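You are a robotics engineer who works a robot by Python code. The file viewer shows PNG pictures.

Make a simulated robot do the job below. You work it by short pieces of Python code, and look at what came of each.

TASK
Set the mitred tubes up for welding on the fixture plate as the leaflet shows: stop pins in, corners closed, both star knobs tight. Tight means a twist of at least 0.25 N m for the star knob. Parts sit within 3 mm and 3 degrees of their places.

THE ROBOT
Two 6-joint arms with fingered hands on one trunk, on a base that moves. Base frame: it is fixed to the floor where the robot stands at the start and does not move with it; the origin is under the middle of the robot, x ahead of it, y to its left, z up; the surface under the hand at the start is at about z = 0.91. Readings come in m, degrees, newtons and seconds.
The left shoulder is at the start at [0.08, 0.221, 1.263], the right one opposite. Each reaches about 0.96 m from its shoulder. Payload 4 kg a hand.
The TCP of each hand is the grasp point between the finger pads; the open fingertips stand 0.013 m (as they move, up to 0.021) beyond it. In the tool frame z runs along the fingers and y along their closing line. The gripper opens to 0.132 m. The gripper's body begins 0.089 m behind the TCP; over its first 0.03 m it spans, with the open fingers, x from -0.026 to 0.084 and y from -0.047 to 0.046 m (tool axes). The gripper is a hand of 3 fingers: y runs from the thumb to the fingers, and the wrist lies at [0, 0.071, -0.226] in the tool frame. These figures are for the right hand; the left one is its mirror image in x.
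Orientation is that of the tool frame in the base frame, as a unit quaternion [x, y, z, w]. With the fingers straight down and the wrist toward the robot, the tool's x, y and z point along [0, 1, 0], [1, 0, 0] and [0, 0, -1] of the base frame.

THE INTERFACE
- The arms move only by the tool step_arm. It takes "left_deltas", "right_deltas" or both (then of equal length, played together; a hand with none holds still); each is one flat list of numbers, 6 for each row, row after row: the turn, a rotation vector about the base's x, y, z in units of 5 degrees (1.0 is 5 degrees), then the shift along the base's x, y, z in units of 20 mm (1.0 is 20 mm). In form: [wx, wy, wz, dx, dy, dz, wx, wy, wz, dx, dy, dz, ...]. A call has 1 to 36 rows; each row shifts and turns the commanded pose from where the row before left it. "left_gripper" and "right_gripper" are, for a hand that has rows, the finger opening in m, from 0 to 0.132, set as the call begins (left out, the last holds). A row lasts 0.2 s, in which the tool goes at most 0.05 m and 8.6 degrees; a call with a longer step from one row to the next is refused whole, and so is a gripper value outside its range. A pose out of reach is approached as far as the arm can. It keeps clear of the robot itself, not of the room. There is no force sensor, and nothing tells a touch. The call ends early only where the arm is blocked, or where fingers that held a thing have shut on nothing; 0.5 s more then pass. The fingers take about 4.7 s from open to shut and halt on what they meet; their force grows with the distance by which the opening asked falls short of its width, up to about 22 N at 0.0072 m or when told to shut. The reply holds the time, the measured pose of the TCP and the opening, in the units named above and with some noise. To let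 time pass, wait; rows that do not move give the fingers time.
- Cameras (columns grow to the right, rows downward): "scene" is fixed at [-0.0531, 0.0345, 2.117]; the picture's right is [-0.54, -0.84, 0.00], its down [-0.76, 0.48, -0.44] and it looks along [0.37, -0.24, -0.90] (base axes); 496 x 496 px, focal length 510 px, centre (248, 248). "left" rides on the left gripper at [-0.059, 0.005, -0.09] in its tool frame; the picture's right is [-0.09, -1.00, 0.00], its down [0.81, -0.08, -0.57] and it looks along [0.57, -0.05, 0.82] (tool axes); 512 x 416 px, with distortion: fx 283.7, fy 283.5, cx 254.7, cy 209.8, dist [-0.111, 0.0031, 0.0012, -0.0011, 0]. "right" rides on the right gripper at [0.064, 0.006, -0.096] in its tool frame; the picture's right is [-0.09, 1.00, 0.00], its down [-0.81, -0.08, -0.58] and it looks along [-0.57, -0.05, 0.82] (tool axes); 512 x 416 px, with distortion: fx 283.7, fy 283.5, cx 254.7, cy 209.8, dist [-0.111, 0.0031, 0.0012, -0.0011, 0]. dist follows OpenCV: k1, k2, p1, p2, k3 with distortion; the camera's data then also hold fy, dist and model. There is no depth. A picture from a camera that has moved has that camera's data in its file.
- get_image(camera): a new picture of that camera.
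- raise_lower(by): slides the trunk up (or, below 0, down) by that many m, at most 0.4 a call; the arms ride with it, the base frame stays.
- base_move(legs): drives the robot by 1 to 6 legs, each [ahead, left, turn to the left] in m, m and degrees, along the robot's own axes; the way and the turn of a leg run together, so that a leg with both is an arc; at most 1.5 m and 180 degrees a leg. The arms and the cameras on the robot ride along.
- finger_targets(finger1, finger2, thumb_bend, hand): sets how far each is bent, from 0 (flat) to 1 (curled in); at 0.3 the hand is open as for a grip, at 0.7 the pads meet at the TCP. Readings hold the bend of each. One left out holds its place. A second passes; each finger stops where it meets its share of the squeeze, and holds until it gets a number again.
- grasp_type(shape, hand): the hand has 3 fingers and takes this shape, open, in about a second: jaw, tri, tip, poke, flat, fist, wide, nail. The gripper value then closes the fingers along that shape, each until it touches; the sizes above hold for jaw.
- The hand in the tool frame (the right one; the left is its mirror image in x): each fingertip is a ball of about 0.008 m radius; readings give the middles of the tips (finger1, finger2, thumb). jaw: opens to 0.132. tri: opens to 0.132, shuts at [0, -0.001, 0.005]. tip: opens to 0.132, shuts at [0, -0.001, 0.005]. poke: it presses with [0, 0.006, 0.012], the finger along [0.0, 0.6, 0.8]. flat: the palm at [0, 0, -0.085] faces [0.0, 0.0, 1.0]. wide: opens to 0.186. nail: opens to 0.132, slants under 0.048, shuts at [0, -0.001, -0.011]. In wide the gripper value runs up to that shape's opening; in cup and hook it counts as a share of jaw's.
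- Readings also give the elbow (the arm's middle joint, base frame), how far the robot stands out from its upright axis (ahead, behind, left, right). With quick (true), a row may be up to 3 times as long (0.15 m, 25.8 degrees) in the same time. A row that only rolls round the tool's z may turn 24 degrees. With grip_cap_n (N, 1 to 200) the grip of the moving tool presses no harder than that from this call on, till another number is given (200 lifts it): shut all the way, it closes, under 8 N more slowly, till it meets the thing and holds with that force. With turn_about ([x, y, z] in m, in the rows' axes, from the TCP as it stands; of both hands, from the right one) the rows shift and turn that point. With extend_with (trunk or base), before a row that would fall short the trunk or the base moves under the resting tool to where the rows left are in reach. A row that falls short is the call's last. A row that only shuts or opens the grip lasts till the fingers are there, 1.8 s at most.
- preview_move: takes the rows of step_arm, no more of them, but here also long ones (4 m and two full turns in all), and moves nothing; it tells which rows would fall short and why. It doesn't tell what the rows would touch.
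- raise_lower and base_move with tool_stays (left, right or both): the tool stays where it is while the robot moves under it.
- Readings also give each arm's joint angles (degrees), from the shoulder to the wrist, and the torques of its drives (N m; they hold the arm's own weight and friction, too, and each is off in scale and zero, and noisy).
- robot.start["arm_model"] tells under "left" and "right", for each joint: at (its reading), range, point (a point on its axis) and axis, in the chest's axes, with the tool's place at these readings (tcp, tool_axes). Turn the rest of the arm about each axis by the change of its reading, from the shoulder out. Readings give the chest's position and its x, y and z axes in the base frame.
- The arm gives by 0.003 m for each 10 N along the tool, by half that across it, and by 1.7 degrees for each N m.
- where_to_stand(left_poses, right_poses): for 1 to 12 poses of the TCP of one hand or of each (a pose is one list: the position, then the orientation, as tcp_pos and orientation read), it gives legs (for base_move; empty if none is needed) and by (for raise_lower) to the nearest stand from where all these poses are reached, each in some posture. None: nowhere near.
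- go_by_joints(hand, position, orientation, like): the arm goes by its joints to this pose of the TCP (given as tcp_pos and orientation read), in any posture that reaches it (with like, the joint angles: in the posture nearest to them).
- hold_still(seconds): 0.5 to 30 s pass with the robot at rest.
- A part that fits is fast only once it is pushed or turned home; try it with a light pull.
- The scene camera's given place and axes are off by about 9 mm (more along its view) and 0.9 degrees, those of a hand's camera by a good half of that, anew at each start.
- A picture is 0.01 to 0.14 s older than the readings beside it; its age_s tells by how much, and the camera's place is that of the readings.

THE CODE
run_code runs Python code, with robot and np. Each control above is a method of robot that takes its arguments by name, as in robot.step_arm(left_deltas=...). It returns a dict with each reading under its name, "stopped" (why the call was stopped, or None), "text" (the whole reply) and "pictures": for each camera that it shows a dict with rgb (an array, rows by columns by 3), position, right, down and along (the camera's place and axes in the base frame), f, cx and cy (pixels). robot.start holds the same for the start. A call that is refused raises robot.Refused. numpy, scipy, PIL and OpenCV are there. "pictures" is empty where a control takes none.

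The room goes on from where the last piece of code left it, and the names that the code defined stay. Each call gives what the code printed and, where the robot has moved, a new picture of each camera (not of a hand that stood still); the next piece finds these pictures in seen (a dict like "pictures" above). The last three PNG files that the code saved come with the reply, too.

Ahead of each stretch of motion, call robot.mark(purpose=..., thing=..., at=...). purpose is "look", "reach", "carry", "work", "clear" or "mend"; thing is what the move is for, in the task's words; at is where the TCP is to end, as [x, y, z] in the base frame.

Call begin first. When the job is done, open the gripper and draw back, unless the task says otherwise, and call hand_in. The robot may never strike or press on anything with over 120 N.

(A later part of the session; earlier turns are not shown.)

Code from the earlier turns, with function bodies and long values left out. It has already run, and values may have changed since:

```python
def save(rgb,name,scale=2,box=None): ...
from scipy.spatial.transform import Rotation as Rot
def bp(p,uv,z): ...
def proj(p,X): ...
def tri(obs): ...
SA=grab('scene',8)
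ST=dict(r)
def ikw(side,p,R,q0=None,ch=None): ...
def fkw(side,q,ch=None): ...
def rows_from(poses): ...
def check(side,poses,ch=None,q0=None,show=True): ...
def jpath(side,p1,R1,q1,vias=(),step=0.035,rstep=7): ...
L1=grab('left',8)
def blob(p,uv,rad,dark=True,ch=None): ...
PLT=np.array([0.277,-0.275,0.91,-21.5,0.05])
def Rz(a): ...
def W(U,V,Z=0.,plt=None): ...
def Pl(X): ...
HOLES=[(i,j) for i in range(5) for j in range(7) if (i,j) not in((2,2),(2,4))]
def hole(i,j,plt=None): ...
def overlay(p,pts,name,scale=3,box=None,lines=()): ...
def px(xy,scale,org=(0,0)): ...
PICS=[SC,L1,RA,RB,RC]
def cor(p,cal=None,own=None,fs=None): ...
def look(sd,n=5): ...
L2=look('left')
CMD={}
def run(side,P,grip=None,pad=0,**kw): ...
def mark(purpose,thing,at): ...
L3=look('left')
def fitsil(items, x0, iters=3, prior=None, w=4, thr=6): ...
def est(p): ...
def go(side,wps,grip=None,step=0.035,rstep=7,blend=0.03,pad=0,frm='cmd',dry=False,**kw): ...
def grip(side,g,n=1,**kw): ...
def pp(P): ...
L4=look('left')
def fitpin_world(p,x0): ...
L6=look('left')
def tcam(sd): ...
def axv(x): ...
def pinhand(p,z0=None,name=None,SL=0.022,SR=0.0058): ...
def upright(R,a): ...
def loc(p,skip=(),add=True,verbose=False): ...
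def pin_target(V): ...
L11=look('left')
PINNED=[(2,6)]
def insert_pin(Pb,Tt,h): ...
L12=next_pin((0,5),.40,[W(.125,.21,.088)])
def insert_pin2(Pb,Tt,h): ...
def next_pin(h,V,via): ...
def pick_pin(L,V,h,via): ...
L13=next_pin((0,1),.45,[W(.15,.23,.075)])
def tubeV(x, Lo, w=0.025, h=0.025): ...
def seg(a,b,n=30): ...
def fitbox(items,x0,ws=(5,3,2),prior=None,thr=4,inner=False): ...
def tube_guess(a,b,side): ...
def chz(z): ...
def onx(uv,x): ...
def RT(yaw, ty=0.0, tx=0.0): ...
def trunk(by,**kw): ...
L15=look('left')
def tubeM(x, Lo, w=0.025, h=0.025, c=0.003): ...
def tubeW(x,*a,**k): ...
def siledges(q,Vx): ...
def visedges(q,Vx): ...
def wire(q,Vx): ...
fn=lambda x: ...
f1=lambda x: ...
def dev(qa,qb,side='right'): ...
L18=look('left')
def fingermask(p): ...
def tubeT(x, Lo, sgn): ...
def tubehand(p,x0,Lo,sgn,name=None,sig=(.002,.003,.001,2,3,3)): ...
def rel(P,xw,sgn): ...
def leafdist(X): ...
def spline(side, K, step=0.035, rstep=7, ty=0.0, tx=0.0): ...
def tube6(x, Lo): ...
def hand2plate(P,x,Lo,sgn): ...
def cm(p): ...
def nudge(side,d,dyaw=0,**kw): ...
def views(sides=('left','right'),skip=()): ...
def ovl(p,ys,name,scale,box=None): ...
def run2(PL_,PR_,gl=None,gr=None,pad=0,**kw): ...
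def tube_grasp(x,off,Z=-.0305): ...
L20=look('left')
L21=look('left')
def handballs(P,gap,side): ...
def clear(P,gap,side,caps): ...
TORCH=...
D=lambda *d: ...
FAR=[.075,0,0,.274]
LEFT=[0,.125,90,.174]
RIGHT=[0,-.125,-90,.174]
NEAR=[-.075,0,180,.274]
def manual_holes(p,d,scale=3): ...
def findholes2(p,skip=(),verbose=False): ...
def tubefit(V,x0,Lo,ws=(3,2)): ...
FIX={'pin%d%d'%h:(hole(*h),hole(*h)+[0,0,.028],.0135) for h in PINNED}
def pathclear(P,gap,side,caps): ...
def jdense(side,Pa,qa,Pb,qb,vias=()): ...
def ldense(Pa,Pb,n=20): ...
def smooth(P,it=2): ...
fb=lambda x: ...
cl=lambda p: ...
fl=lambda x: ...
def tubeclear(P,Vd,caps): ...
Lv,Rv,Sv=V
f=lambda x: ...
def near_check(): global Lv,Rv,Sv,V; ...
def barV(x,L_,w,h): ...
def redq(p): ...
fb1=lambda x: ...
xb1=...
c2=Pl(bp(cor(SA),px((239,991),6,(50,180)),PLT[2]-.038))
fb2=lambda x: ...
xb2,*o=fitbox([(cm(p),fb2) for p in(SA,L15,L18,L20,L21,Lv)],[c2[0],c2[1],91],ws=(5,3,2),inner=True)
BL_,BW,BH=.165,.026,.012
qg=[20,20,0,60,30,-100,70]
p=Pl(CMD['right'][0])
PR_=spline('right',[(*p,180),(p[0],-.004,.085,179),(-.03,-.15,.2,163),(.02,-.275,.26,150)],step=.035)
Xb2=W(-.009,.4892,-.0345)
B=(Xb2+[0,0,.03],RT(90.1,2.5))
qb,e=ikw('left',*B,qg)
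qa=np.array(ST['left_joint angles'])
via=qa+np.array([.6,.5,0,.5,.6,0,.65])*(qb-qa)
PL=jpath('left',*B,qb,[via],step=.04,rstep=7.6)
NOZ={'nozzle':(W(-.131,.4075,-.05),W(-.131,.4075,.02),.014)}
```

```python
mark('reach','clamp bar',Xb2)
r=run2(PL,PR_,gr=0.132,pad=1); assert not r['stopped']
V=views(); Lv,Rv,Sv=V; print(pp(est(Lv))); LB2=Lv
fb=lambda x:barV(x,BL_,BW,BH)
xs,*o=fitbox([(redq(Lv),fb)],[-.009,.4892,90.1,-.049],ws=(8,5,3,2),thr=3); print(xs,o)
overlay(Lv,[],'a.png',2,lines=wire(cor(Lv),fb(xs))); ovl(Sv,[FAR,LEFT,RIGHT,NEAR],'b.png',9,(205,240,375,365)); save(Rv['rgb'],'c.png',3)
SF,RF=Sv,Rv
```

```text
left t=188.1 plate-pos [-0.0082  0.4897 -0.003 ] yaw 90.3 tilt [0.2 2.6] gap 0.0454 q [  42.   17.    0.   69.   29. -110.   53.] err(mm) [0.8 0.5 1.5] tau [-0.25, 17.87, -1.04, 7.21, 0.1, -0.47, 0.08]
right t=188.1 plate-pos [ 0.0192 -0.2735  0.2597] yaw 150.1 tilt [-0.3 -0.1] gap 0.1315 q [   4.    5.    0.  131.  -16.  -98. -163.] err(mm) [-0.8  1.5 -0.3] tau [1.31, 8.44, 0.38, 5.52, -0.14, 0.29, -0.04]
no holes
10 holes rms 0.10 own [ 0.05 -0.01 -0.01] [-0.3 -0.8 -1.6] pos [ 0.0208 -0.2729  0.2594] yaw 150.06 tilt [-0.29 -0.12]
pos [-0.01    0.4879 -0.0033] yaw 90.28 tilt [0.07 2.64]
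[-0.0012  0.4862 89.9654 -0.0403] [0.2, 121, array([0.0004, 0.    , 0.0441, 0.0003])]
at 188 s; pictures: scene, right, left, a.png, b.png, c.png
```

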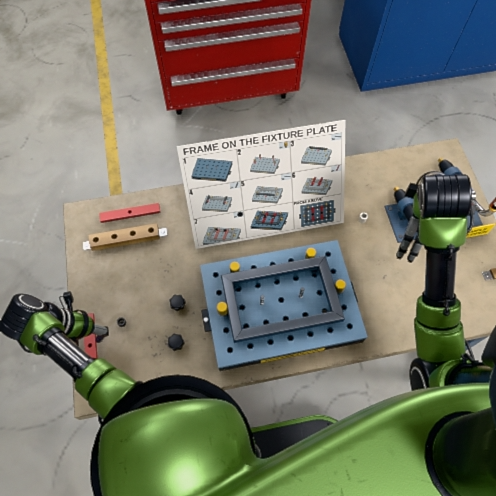

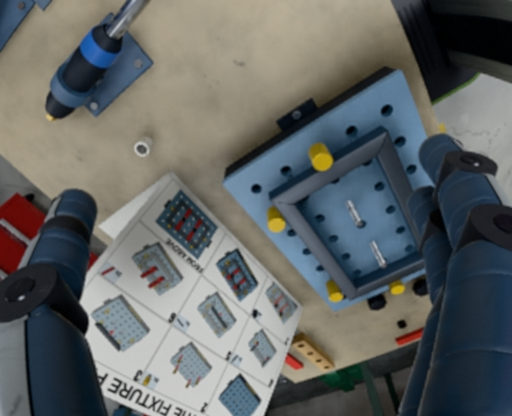

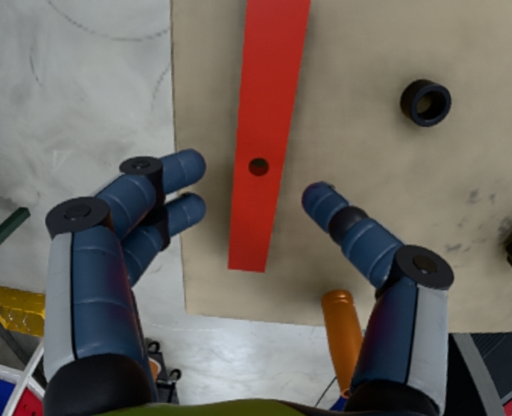

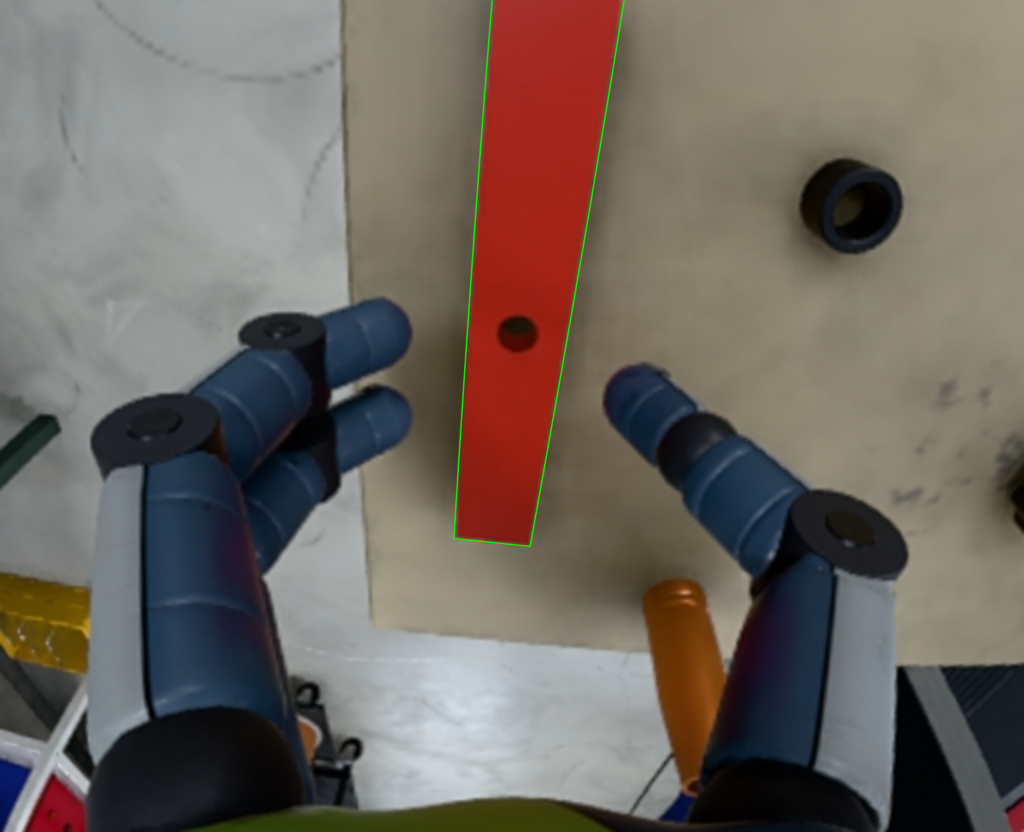

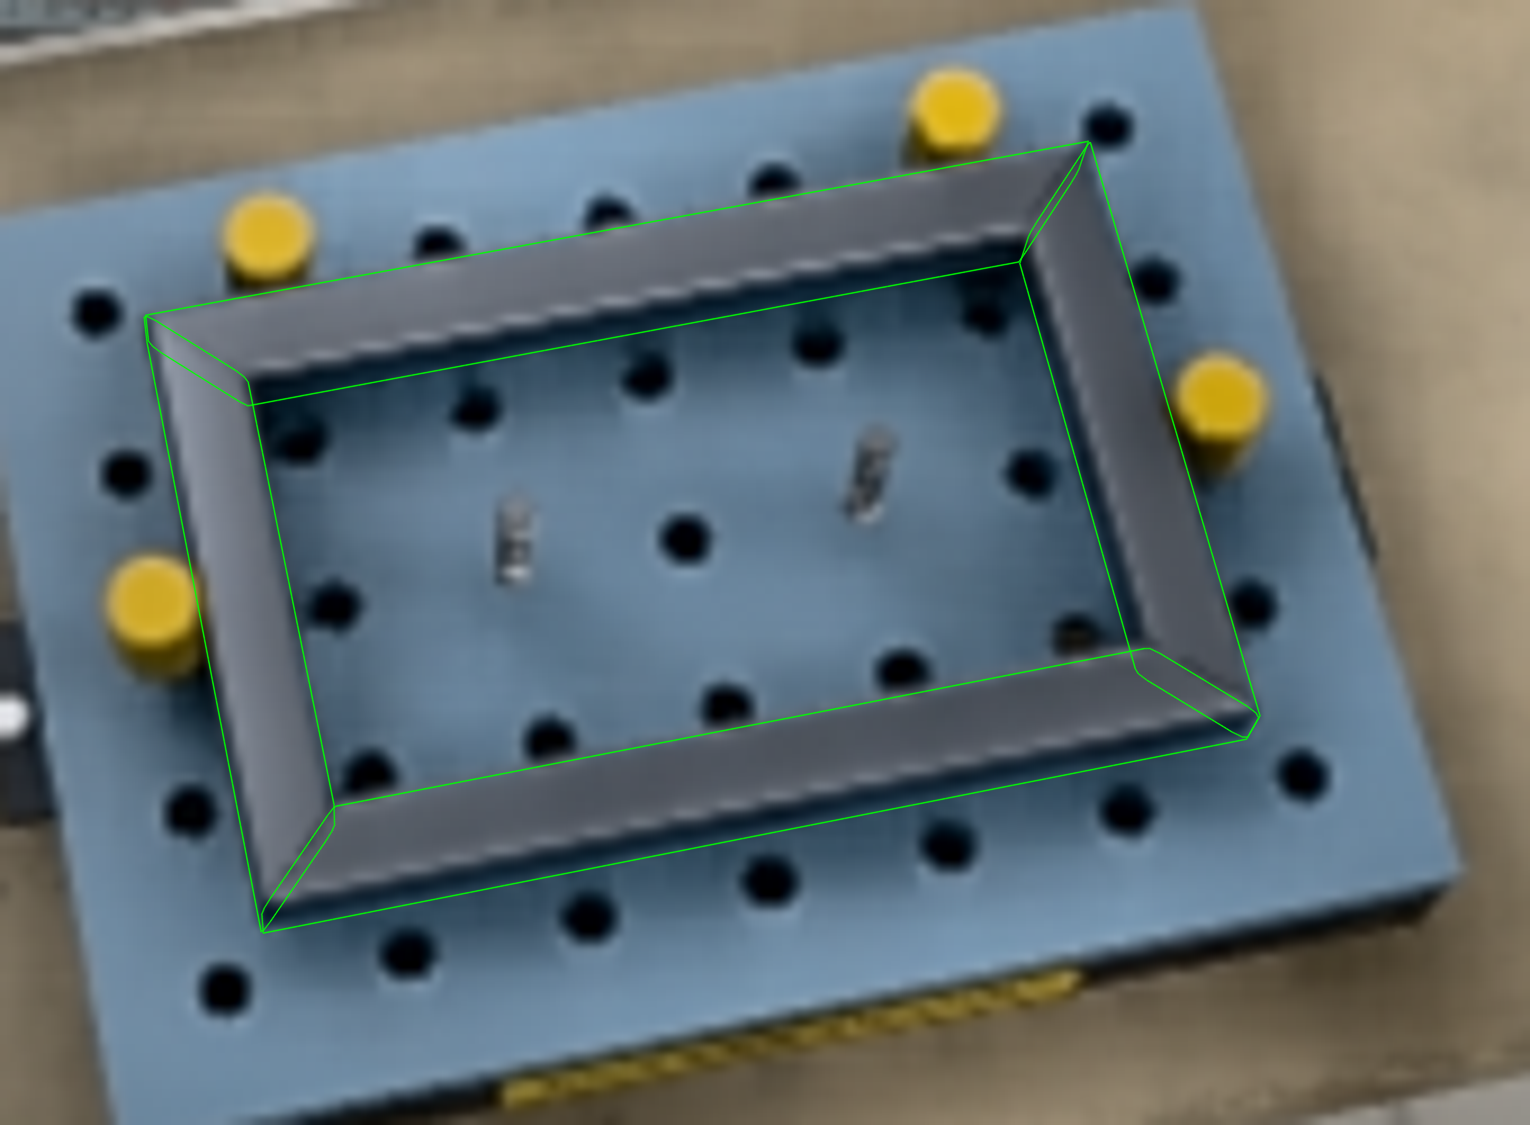

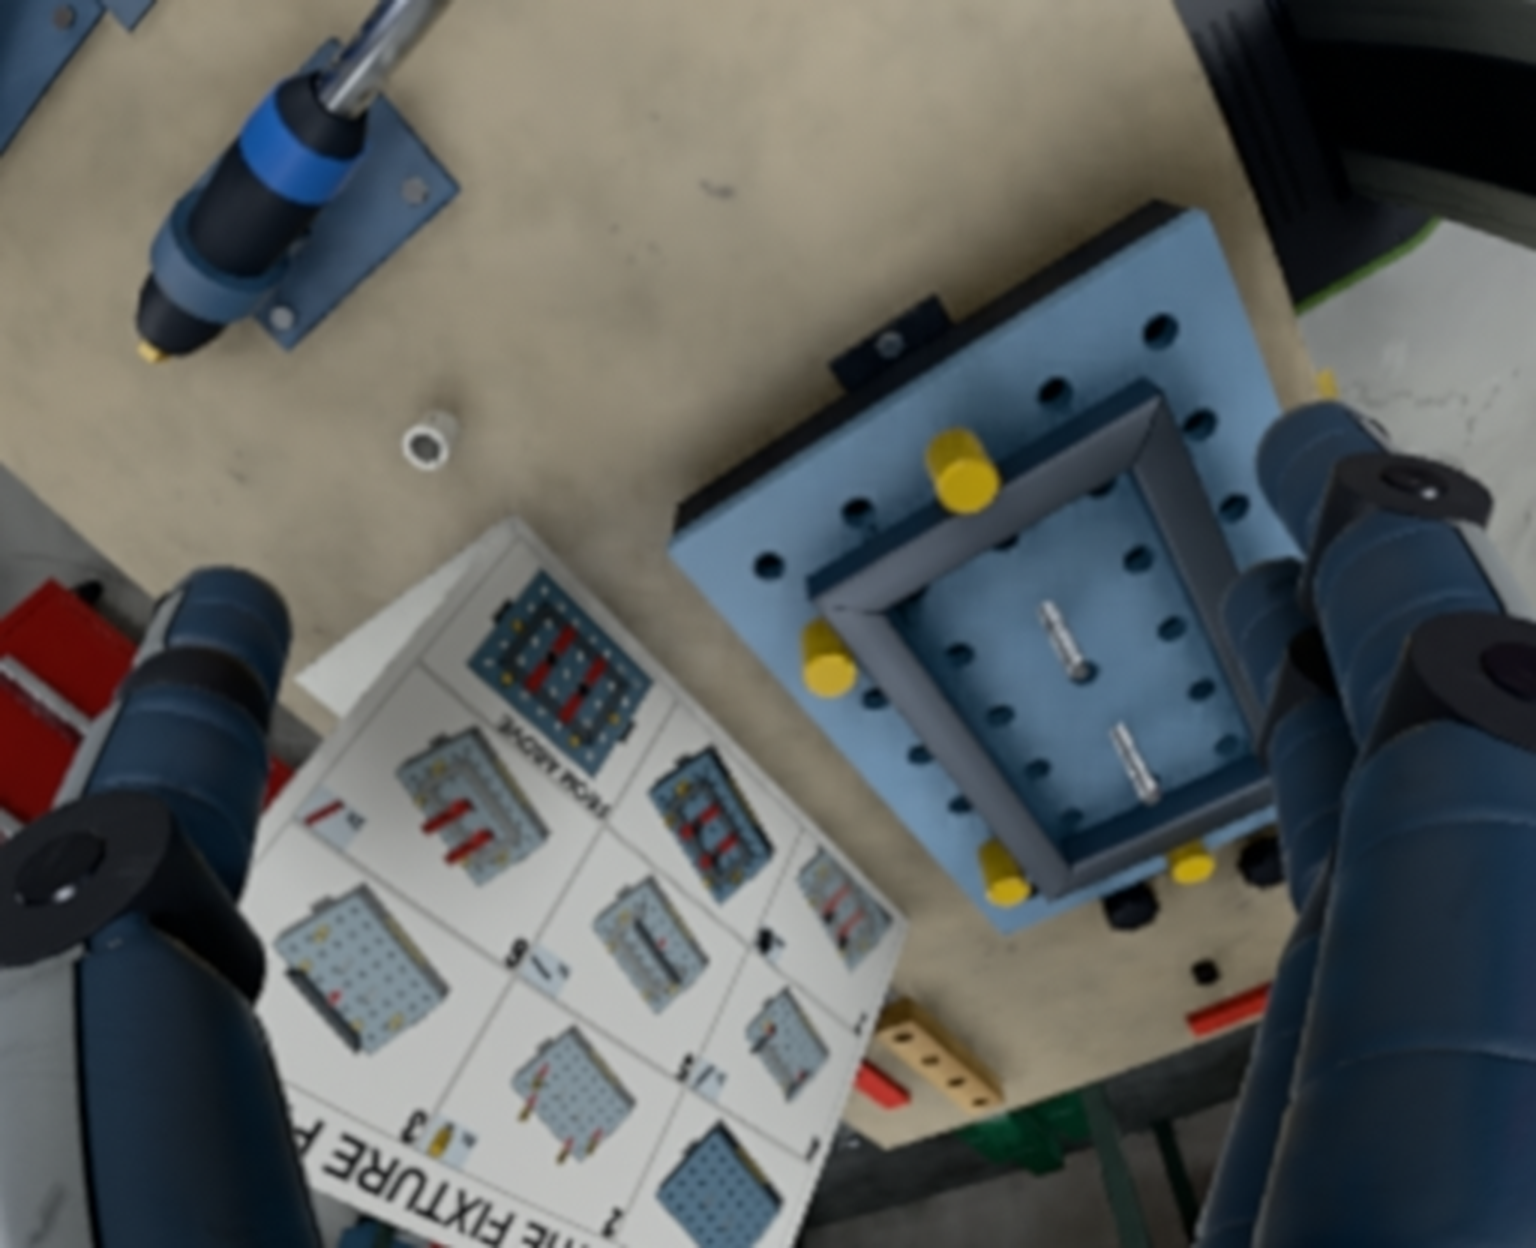

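```python
red=lambda p:np.asarray(p['rgb'],float)[...,0]
ob=[(cor(p),blob(p,uv,rad,ch=red(p))[0]) for p,uv,rad in((LB2,(258.5,166.5),14),(L21,(314,13),9.5),(L20,(299,17),6))]
H=Pl(tri(ob)); print(H,Pl(tri(ob[:1]+[(cor(SA),px((239,991),6,(50,180))),(cor(L15),px((1113,877),3))])))
Hb=Pl(bp(ob[0][0],ob[0][1],PLT[2]-.0372)); print(Hb)
d=np.r_[Hb[:2],-.0335]-Pl(est(LB2)[0]); print(d)
nudge('left',[d],-0.2,step=.009,pad=1)
La=look('left'); print(pp(est(La)))
uv=blob(La,proj(cor(La),W(*Hb)),18,ch=red(La))[0]; print(uv,Pl(tri([ob[0],(cor(La),uv)])),Pl(bp(cor(La),uv,PLT[2]-.0372)))
```

```text
[-0.01    0.4878 -0.0367] [-0.0092  0.4876 -0.0376]
[-0.0095  0.486  -0.0372]
[ 0.0005 -0.0019 -0.0302]
left n 4 err 0.0000 margins [ 66.  83.  58. 135.   6. 119.] qend [  41.   19.    0.   60.   28. -104.   50.] elbow zmin 1.20
left t=189.3 plate-pos [-0.0077  0.4856 -0.0341] yaw 90.3 tilt [0.2 2.6] gap 0.0454 q [  41.   18.    0.   62.   28. -104.   50.] err(mm) [ 0.8 -1.7  0.6] tau [-0.37, 18.08, -1.13, 6.16, 0.08, -0.31, -0.06]
pos [-0.0099  0.4849 -0.0343] yaw 90.25 tilt [0.13 2.64]
[248.3474 194.6152] [-0.0092  0.4864 -0.0368] [-0.0093  0.4867 -0.0372]
at 189 s; pictures: scene, left
```

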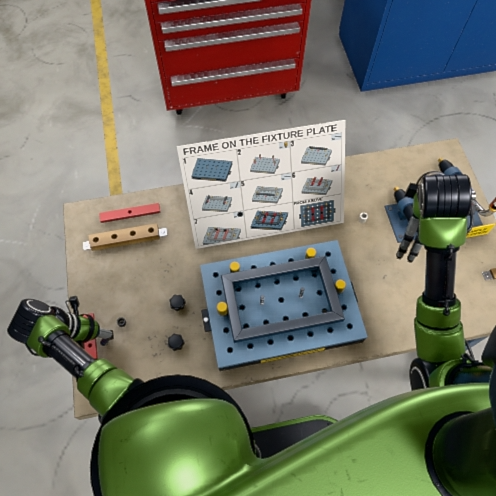

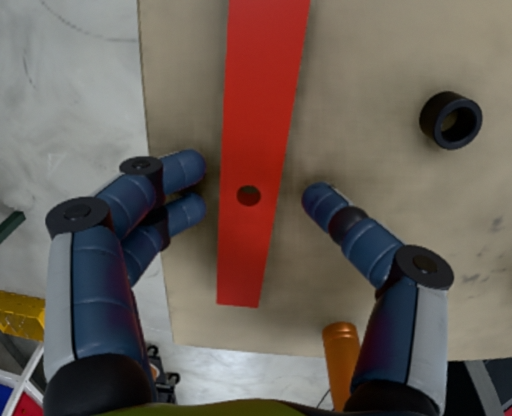

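```python
nudge('left',[(0.0003,.0008,-.0027)],step=.003,pad=1)
La=look('left'); print(pp(est(La)),ST['left_fingertips'])
grip('left',0.0)
Lb_=look('left'); print(pp(est(Lb_)))
```

```text
left n 1 err 0.0000 margins [ 66.  85.  57. 136.  11. 122.] qend [  41.   19.    0.   59.   28. -103.   50.] elbow zmin 1.21
left t=189.8 plate-pos [-0.0078  0.4857 -0.0346] yaw 90.3 tilt [0.2 2.5] gap 0.0461 q [  41.   18.    0.   62.   28. -104.   50.] err(mm) [ 0.4 -2.3  2.8] tau [0.16, 17.37, -1.11, 5.59, -0.05, -0.08, -0.14]
pos [-0.01    0.4851 -0.0349] yaw 90.23 tilt [0.16 2.55] [[-0.0127, 0.0299, 0.0055], [0.0118, 0.0304, 0.0055], [-0.0005, -0.0318, 0.0037]]
left t=192.1 plate-pos [-0.0081  0.4865 -0.0356] yaw 90.3 tilt [0.  2.3] gap 0.0245 q [  42.   18.    0.   61.   29. -104.   50.] err(mm) [ 0.1 -1.6  1.8] tau [-0.4, 17.95, -0.64, 6.33, -0.25, -0.15, 0.11]
[[-0.012, 0.0205, 0.0055], [0.0122, 0.021, 0.0048], [0.0002, -0.0166, 0.0036]]
pos [-0.0075  0.486  -0.0362] yaw 90.18 tilt [0.15 2.39]
at 192 s; pictures: scene, left
```

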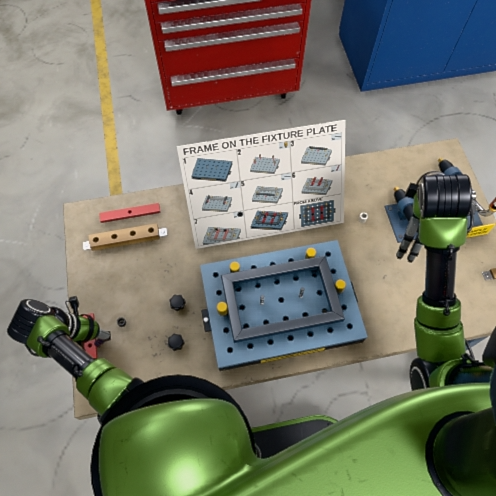

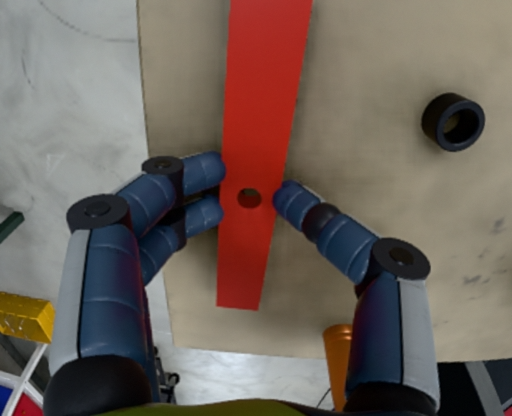

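```python
mark('carry','clamp bar',W(0,-.05,.038))
nudge('left',[(0.002,0,.03)],step=.008)
Lc=look('left'); T=tcam('left')
def barhole(p):
    uv,ar,_,_=blob(p,(250,197),18,ch=red(p)); return uv,np.sqrt(ar/np.pi)
def barT(x,w=None):
    # top-face centre x[:3] in tool frame, rotation x[3:6]
    w=w or BW; R=Rot.from_rotvec(np.radians(x[3:6])).as_matrix()
    b=np.array([[BL_/2,w/2],[-BL_/2,w/2],[-BL_/2,-w/2],[BL_/2,-w/2]]); return np.array([[*p,z] for z in(BH,0) for p in b])@R.T+x[:3]
def barhand(p,x0,name=None,sig=(.003,.003,.001,1,3,3),freew=False):
    q=dict(tcam('left')); q['rgb']=redq(p)['rgb']; q['mask']=fingermask(p); uv,rad=barhole(p)
    f=(lambda x:barT(x,x[6])) if freew else barT
    x,*o=fitbox([(q,f)],np.r_[x0,[BW]*freew],ws=(7,4,2.5),thr=3,prior=lambda x:np.r_[np.tile((x[:6]-x0)/np.array(sig)*.2,4),np.tile(proj(q,x[:3])-uv,25)]); print('bar in hand',x,o[:2],uv,rad)
    if name: overlay(p,[uv],name,3,lines=wire(q,f(x)))
    return x
x0=np.array([.001,.001,.001,2.4,0,0])
xa=barhand(Lb_,x0,sig=(.003,.003,.0001,.3,.1,3),freew=True)
BW=xa[6]; xa=barhand(Lb_,x0); xb=barhand(Lc,x0,'a.png'); print(ST['left_fingertips'])
```

```text
left n 5 err 0.0000 margins [ 65.  84.  57. 135.   7. 120.] qend [  41.   18.    0.   66.   29. -108.   52.] elbow zmin 1.20
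left t=193.5 plate-pos [-0.0061  0.4863 -0.0055] yaw 90.3 tilt [0.  2.3] gap 0.0240 q [  41.   17.    0.   68.   29. -109.   53.] err(mm) [ 0.1 -1.7  1.9] tau [-0.69, 20.48, -1.1, 8.45, 0.33, -0.56, 0.06]
bar in hand [-0.0006  0.0014  0.0009  2.5172  0.6709  0.4229  0.0275] [0.11, 185] [249.0472 197.0362] 10.299424801398372
bar in hand [-0.0006  0.0014  0.0009  2.7072  0.6778  0.4164] [0.12, 185] [249.0472 197.0362] 10.299424801398372
bar in hand [0.0001 0.0015 0.0022 3.4986 1.1005 0.3379] [0.08, 185] [248.5518 196.8601] 10.882797242332286
[[-0.012, 0.0205, 0.0055], [0.0122, 0.021, 0.0048], [0.0002, -0.0166, 0.0036]]
at 194 s; pictures: scene, left, a.png
```

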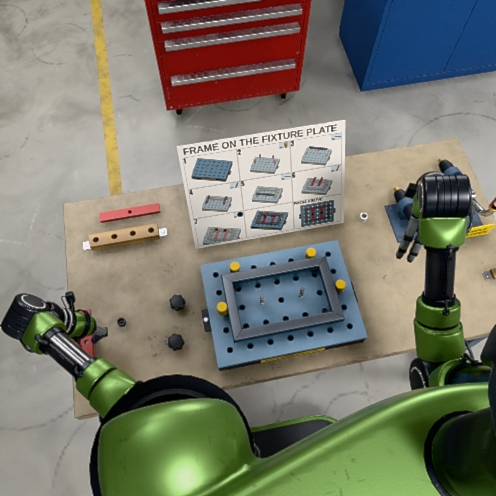

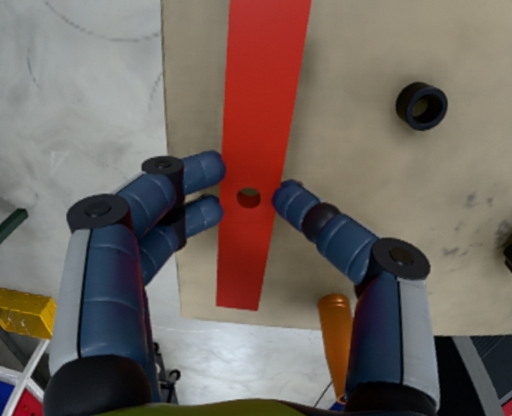

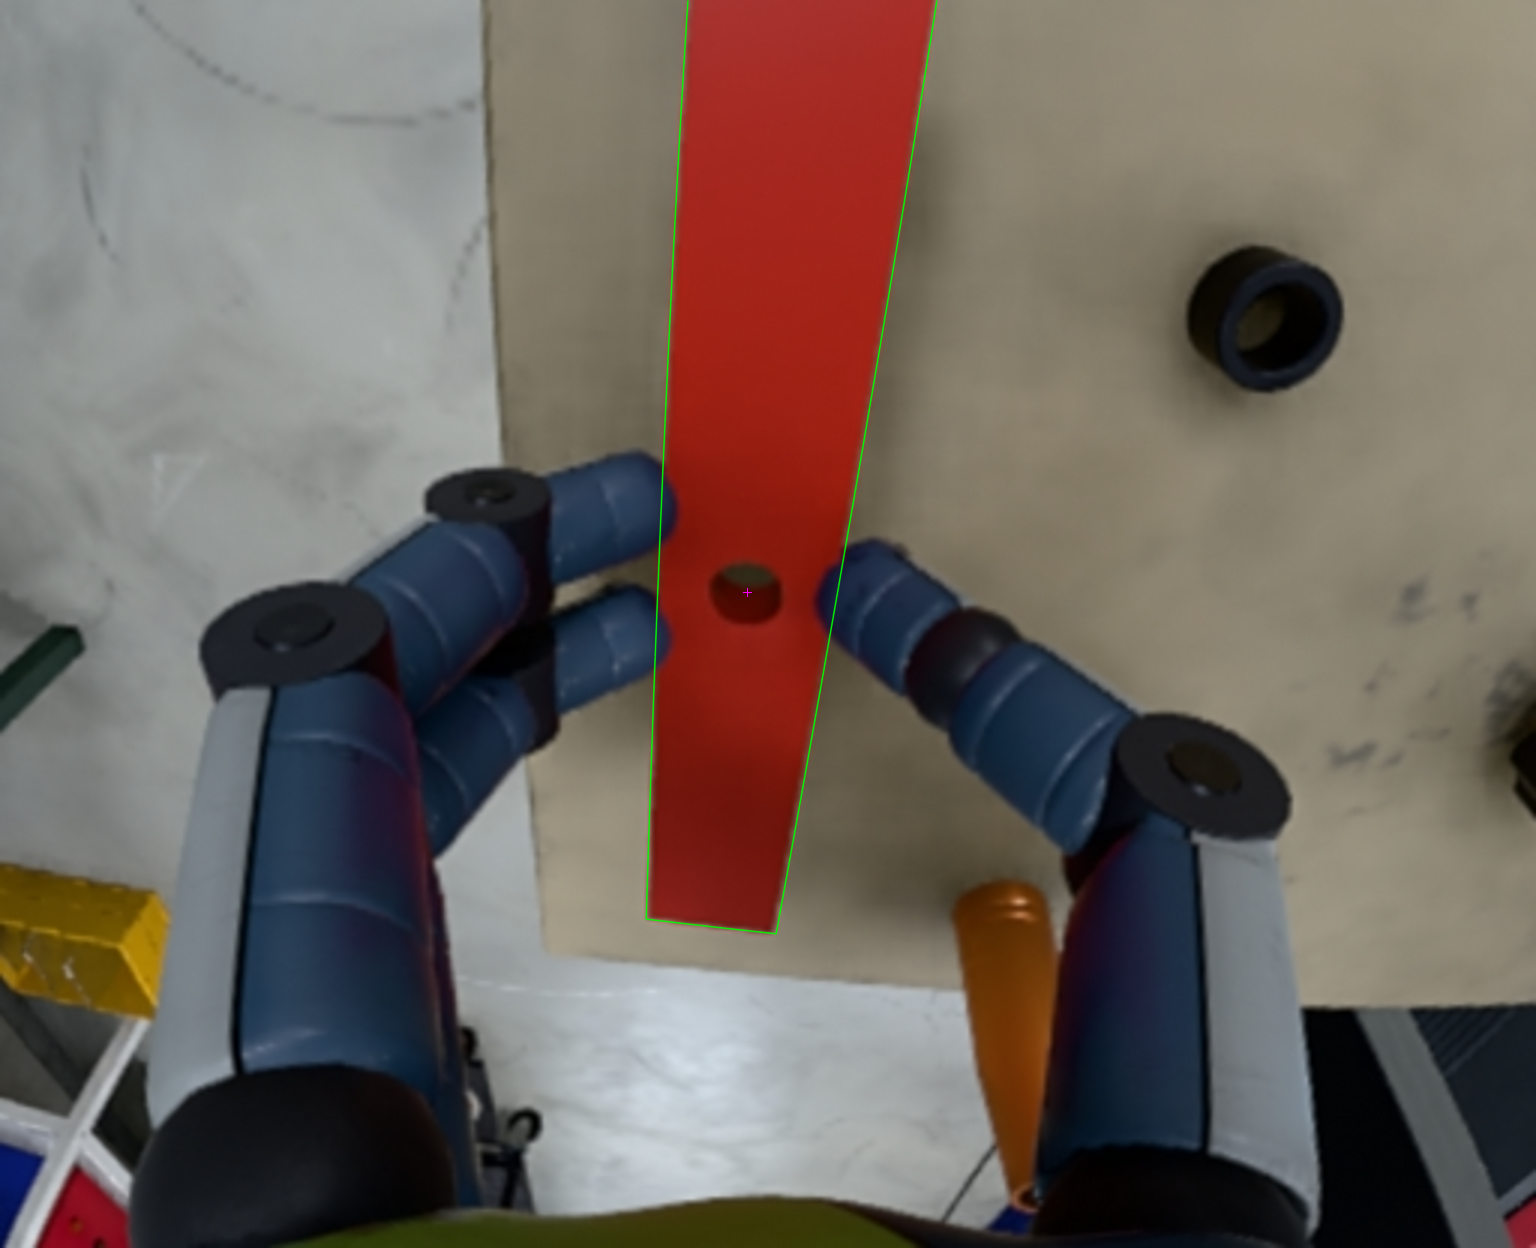

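```python
CMD['left']=(W(-.0072,.4862,-.006),CMD['left'][1])
Ht=np.array([0,.0015,.0018])
PL=spline('left',[(-.0072,.4862,-.006,90.2,2.5,0),(.012,.41,.036,91,2.5,0),(.012,.27,.085,91,2.6,0),(.003,.05,.092,90.3,2.7,-.3),(0,-.045,.088,90.3,2.7,-.3),(0,-.0515,.071,90.3,2.7,-.3)],step=.028)
assert check('left',PL)
r=run('left',PL,pad=2)
V=views(); Lv,Rv,Sv=V; PICS.append(Lv)
xb=barhand(Lv,x0); P=est(Lv); print('hole top',Pl(P[0]+P[1]@Ht),Pl(P[0]+P[1]@xb[:3]))
fb=lambda x:barV(x,BL_,BW,BH)
y0=np.r_[Pl(P[0]+P[1]@Ht)[:2],90,Pl(P[0]+P[1]@Ht)[2]-BH]
y,*o=fitbox([(redq(p),fb) for p in V],y0,ws=(3,2),thr=3); print(y,o)
overlay(Lv,[proj(cor(Lv),hole(*h)) for h in HOLES],'a.png',3,lines=wire(cor(Lv),fb(y0))); overlay(Rv,[],'b.png',8,(290,160,450,310),lines=wire(cor(Rv),fb(y0))); overlay(Sv,[],'c.png',8,(240,235,360,345),lines=wire(cor(Sv),fb(y0)));
```

```text
left n 23 err 0.0000 margins [ 66.  67.  42. 125.   3.  50.] qend [-30.   8.   0.  92.  32. -81. 121.] elbow zmin 1.18
left t=199.3 plate-pos [ 0.0018 -0.0518  0.072 ] yaw 90.6 tilt [0.3 2.6] gap 0.0234 q [-30.   8.   0.  93.  32. -81. 122.] err(mm) [ 1.8 -0.3  1. ] tau [0.47, 17.2, -1.05, 9.16, 0.36, 0.02, -0.02]
4 holes rms 0.09 own [ 0.04 -0.03  0.05] [-0.2 -0.7 -0.2] pos [ 0.0006 -0.0508  0.0723] yaw 90.71 tilt [0.3  2.64]
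6 holes rms 0.10 own [ 0.04 -0.07 -0.06] [ 0.  -0.1  0.4] pos [ 0.0205 -0.2737  0.2588] yaw 150.04 tilt [-0.2  -0.13]
bar in hand [ 0.0002  0.0013  0.0021 -0.3144  1.6196  0.6236] [0.17, 186] [248.9962 197.0774] 10.858099550187319
hole top [ 0.0006 -0.0492  0.0706] [ 0.0005 -0.0494  0.0703]
[-0.0015 -0.0493 90.2557  0.0584] [0.43, 265, array([0.0002, 0.    , 0.0463, 0.0001])]
at 199 s; pictures: scene, left, a.png, b.png, c.png
```

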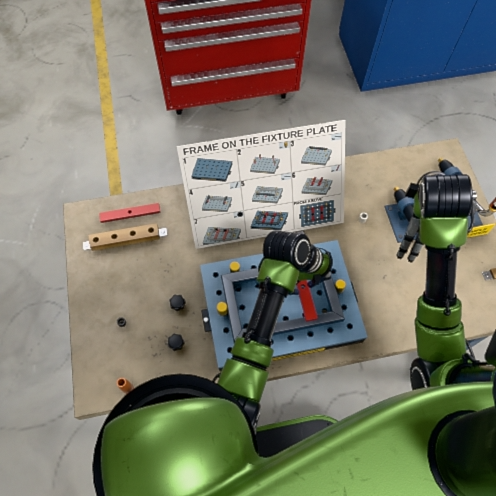

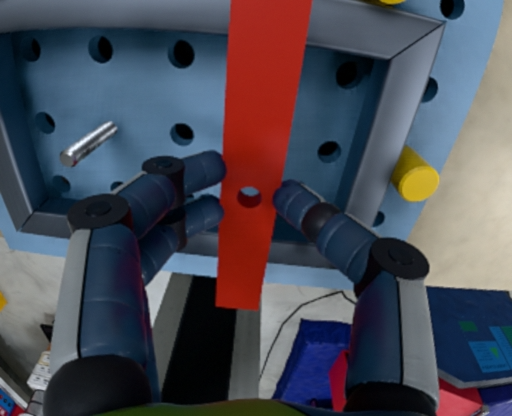

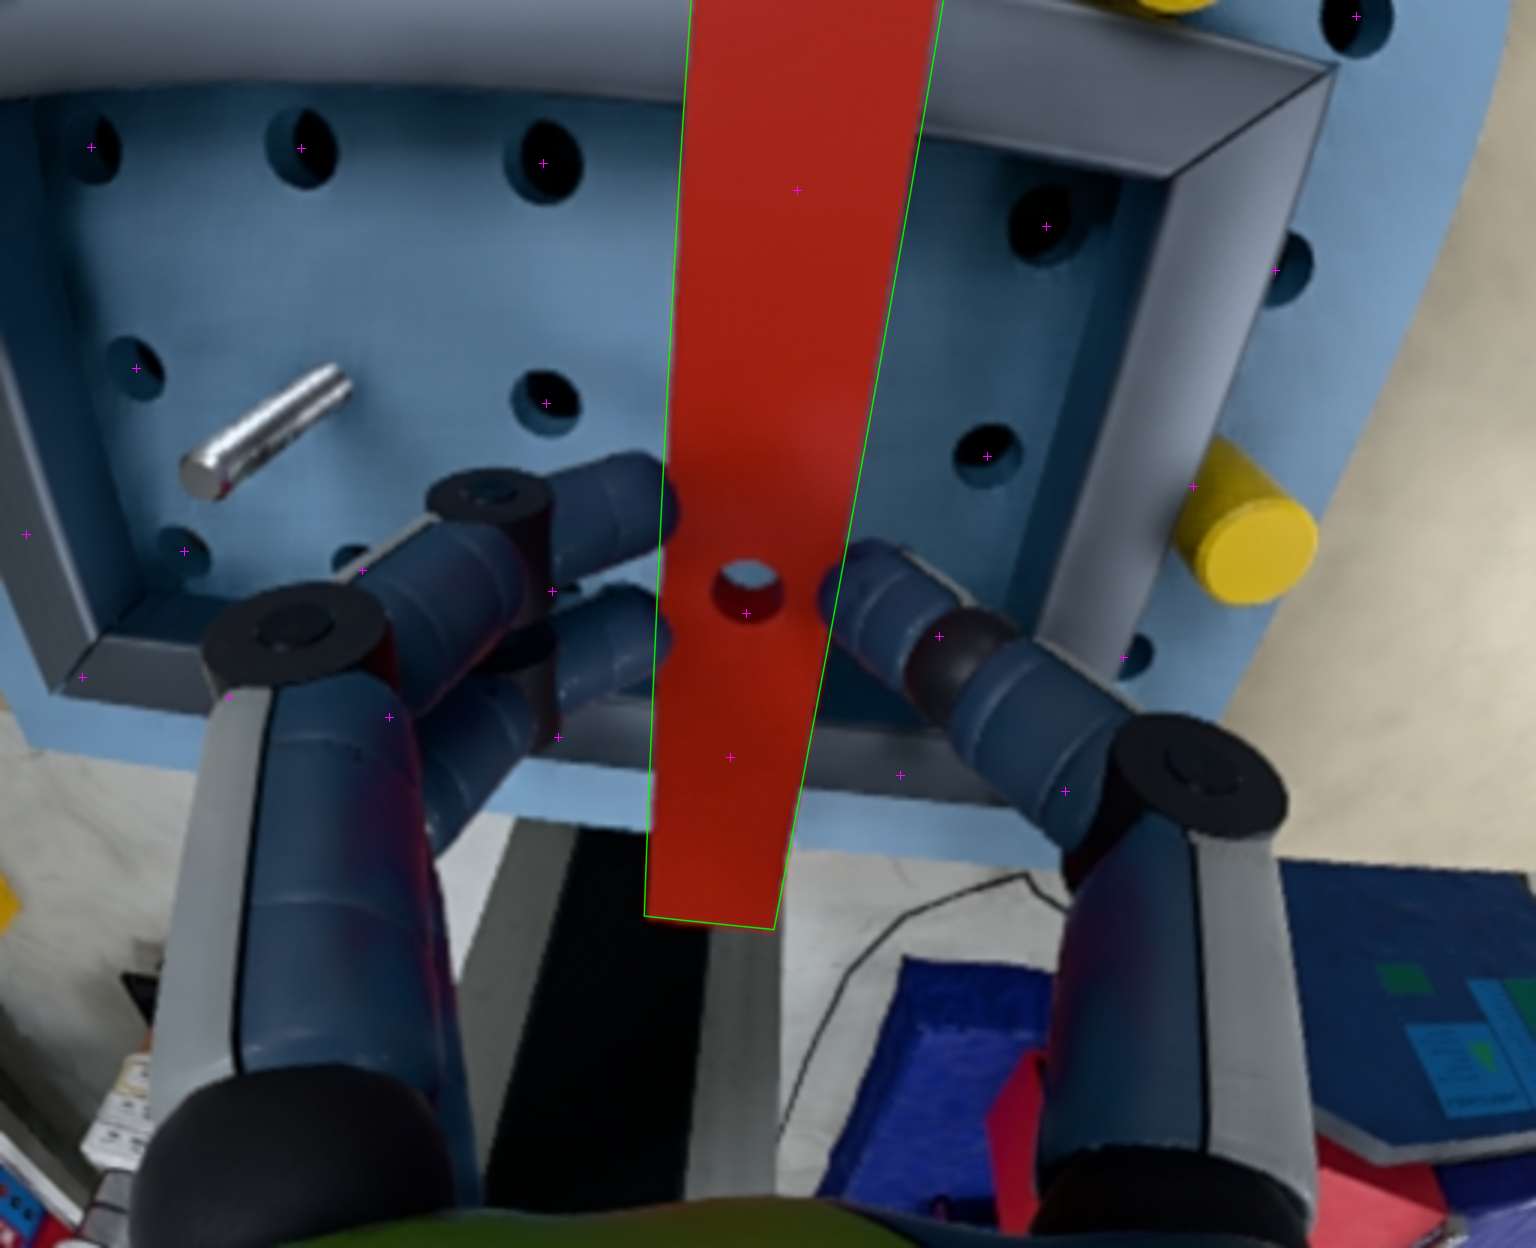

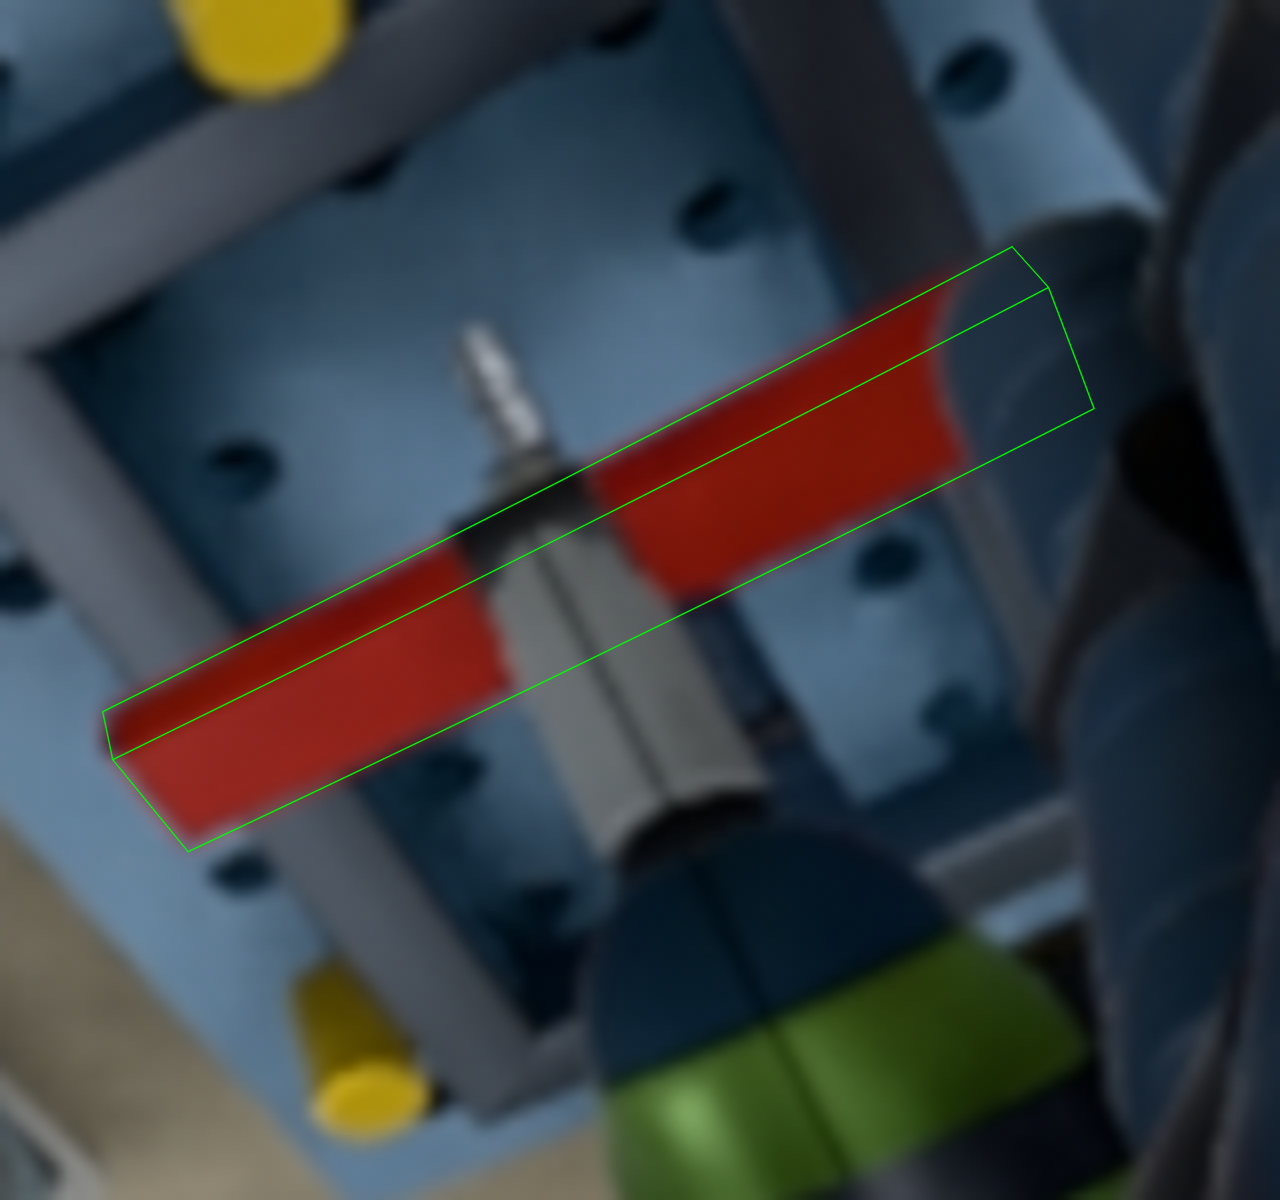

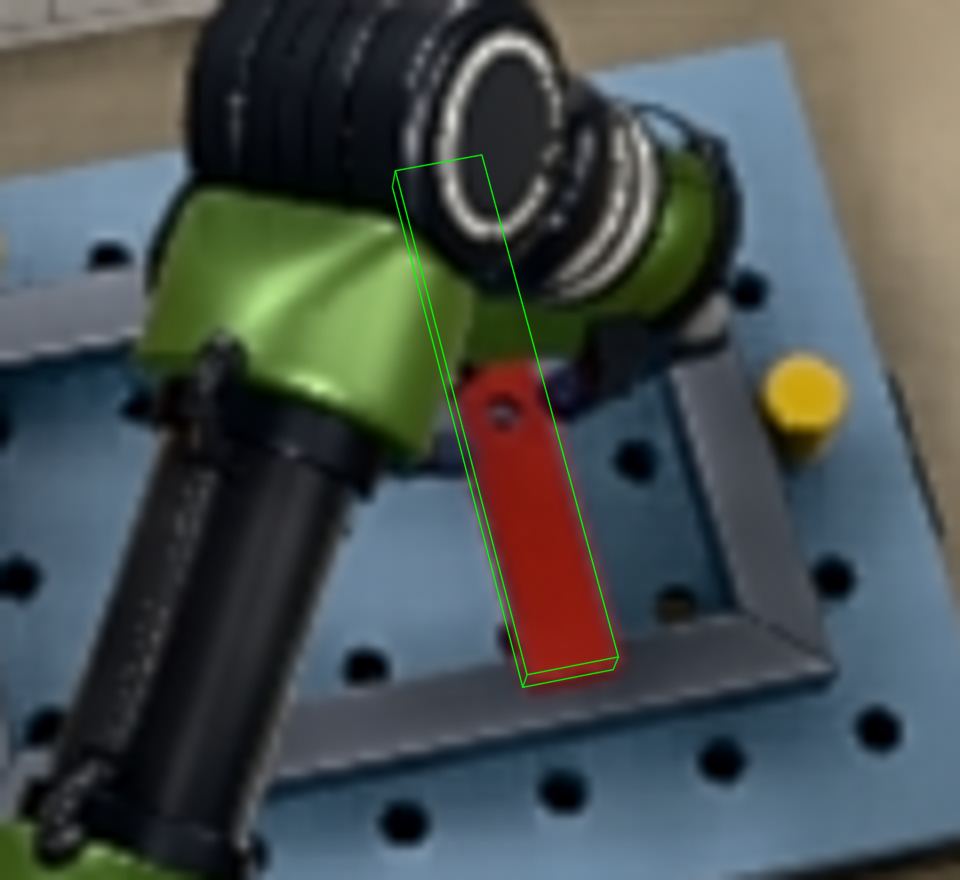

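```python
nudge('left',[(-.0004,-.0007,-.004),(-.0004,-.0007,-.014)],-0.3,step=.004,blend=.002,pad=1)
Lv=look('left'); P=loc(Lv,skip=PINNED); print('hole top',Pl(P[0]+P[1]@Ht)); xb=barhand(Lv,x0); save(Lv['rgb'],'a.png',7,(190,140,310,250))
```

```text
left n 4 err 0.0000 margins [ 77.  74.  54. 132.  34.  51.] qend [-30.   8.   0.  90.  32. -79. 120.] elbow zmin 1.18
left t=200.6 plate-pos [-0.0007 -0.0524  0.0559] yaw 90.1 tilt [0.3 2.6] gap 0.0233 q [-30.   8.   0.  91.  32. -79. 120.] err(mm) [-0.3 -0.2 -1.1] tau [-0.79, 17.83, -0.93, 9.18, 0.36, 0.19, -0.14]
3 holes rms 0.05 own [ 0.02 -0.06 -0.03] [-1.   0.  -0.7] pos [ 0.0001 -0.0515  0.0566] yaw 90.15 tilt [0.25 2.69]
hole top [ 0.0001 -0.0499  0.0548]
bar in hand [-0.0001  0.0012  0.0016 -0.4564  1.0798  0.7209] [0.09, 186] [249.2656 197.1466] 10.973240029038463
at 201 s; pictures: scene, left, a.png
```

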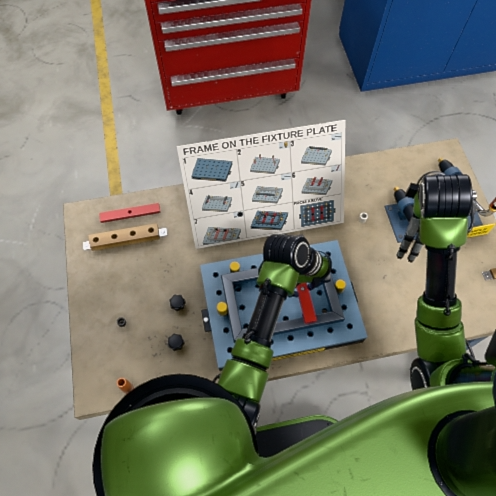

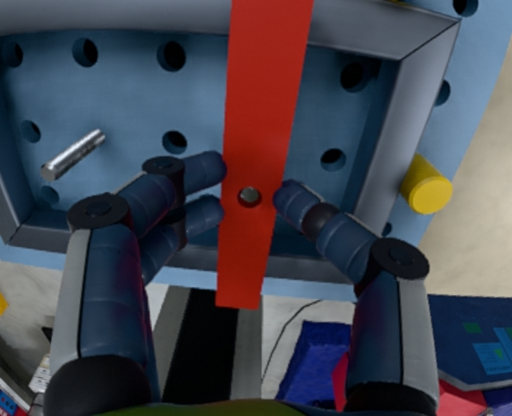

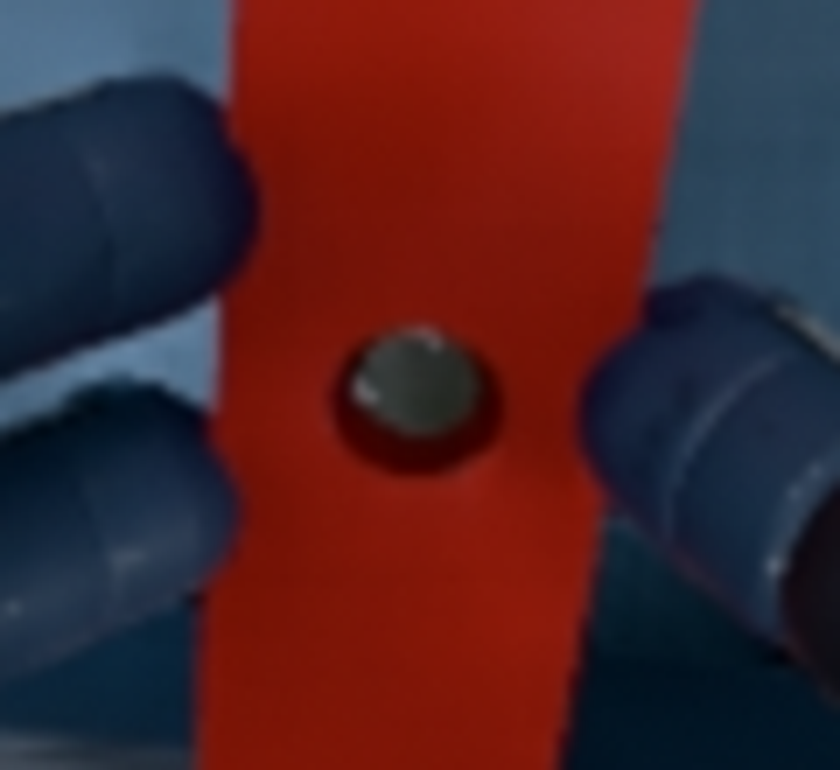

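```python
nudge('left',[(0,0,-.018)],0.3,step=.005,pad=1)
Lv=look('left'); P=loc(Lv,skip=PINNED); print('hole top',Pl(P[0]+P[1]@Ht))
assert Pl(P[0]+P[1]@Ht)[2]<.0385
X,R=CMD['left']; mark('clear','clamp bar',X+[0,0,.06])
grip('left',.044)
V=views(); Lv,Rv,Sv=V
y,*o=fitbox([(redq(p),lambda x:barV([*x,.025],BL_,BW,BH)) for p in V[:2]],[0,-.05,90],ws=(4,3,2),thr=3); print(y,o)
overlay(Lv,[],'a.png',3,lines=wire(cor(Lv),fb([0,-.05,90,.025])));
```

```text
left n 4 err 0.0000 margins [ 77.  74.  57. 132.  36.  52.] qend [-30.   8.   0.  87.  32. -76. 118.] elbow zmin 1.18
left t=201.7 plate-pos [ 0.0007 -0.0521  0.0393] yaw 90.1 tilt [0.3 2.6] gap 0.0233 q [-30.   8.   0.  88.  32. -76. 118.] err(mm) [1.1 0.1 0.3] tau [0.11, 15.72, -0.96, 8.55, 0.04, 0.0, 0.0]
2 holes rms 0.01 own [-0.01 -0.   -0.05] [-0.5  0.7  0.1] pos [ 0.0008 -0.0503  0.0397] yaw 90.15 tilt [0.2  2.64]
hole top [ 0.0008 -0.0488  0.038 ]
left t=202.9 plate-pos [ 0.0012 -0.0516  0.0404] yaw 90.1 tilt [0.3 2.6] gap 0.0442 q [-30.   8.   0.  88.  32. -76. 118.] err(mm) [1.6 0.6 1.4] tau [-0.02, 14.68, -0.53, 7.97, 0.14, -0.04, -0.01]
[[-0.012, 0.0296, 0.0052], [0.0122, 0.0298, 0.0055], [-0.0007, -0.0309, 0.0046]]
2 holes rms 0.01 own [-0.01 -0.02 -0.03] [-2.1  0.4  0.6] pos [ 0.0007 -0.0506  0.039 ] yaw 90.16 tilt [0.32 2.59]
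5 holes rms 0.08 own [ 0.02 -0.07 -0.02] [-0.  -0.4  0.3] pos [ 0.0202 -0.2738  0.259 ] yaw 150.01 tilt [-0.19 -0.1 ]
[-0.0023 -0.049  89.5515] [0.42, 222, array([0.0001, 0.    , 0.0519])]
at 203 s; pictures: scene, left, a.png
```

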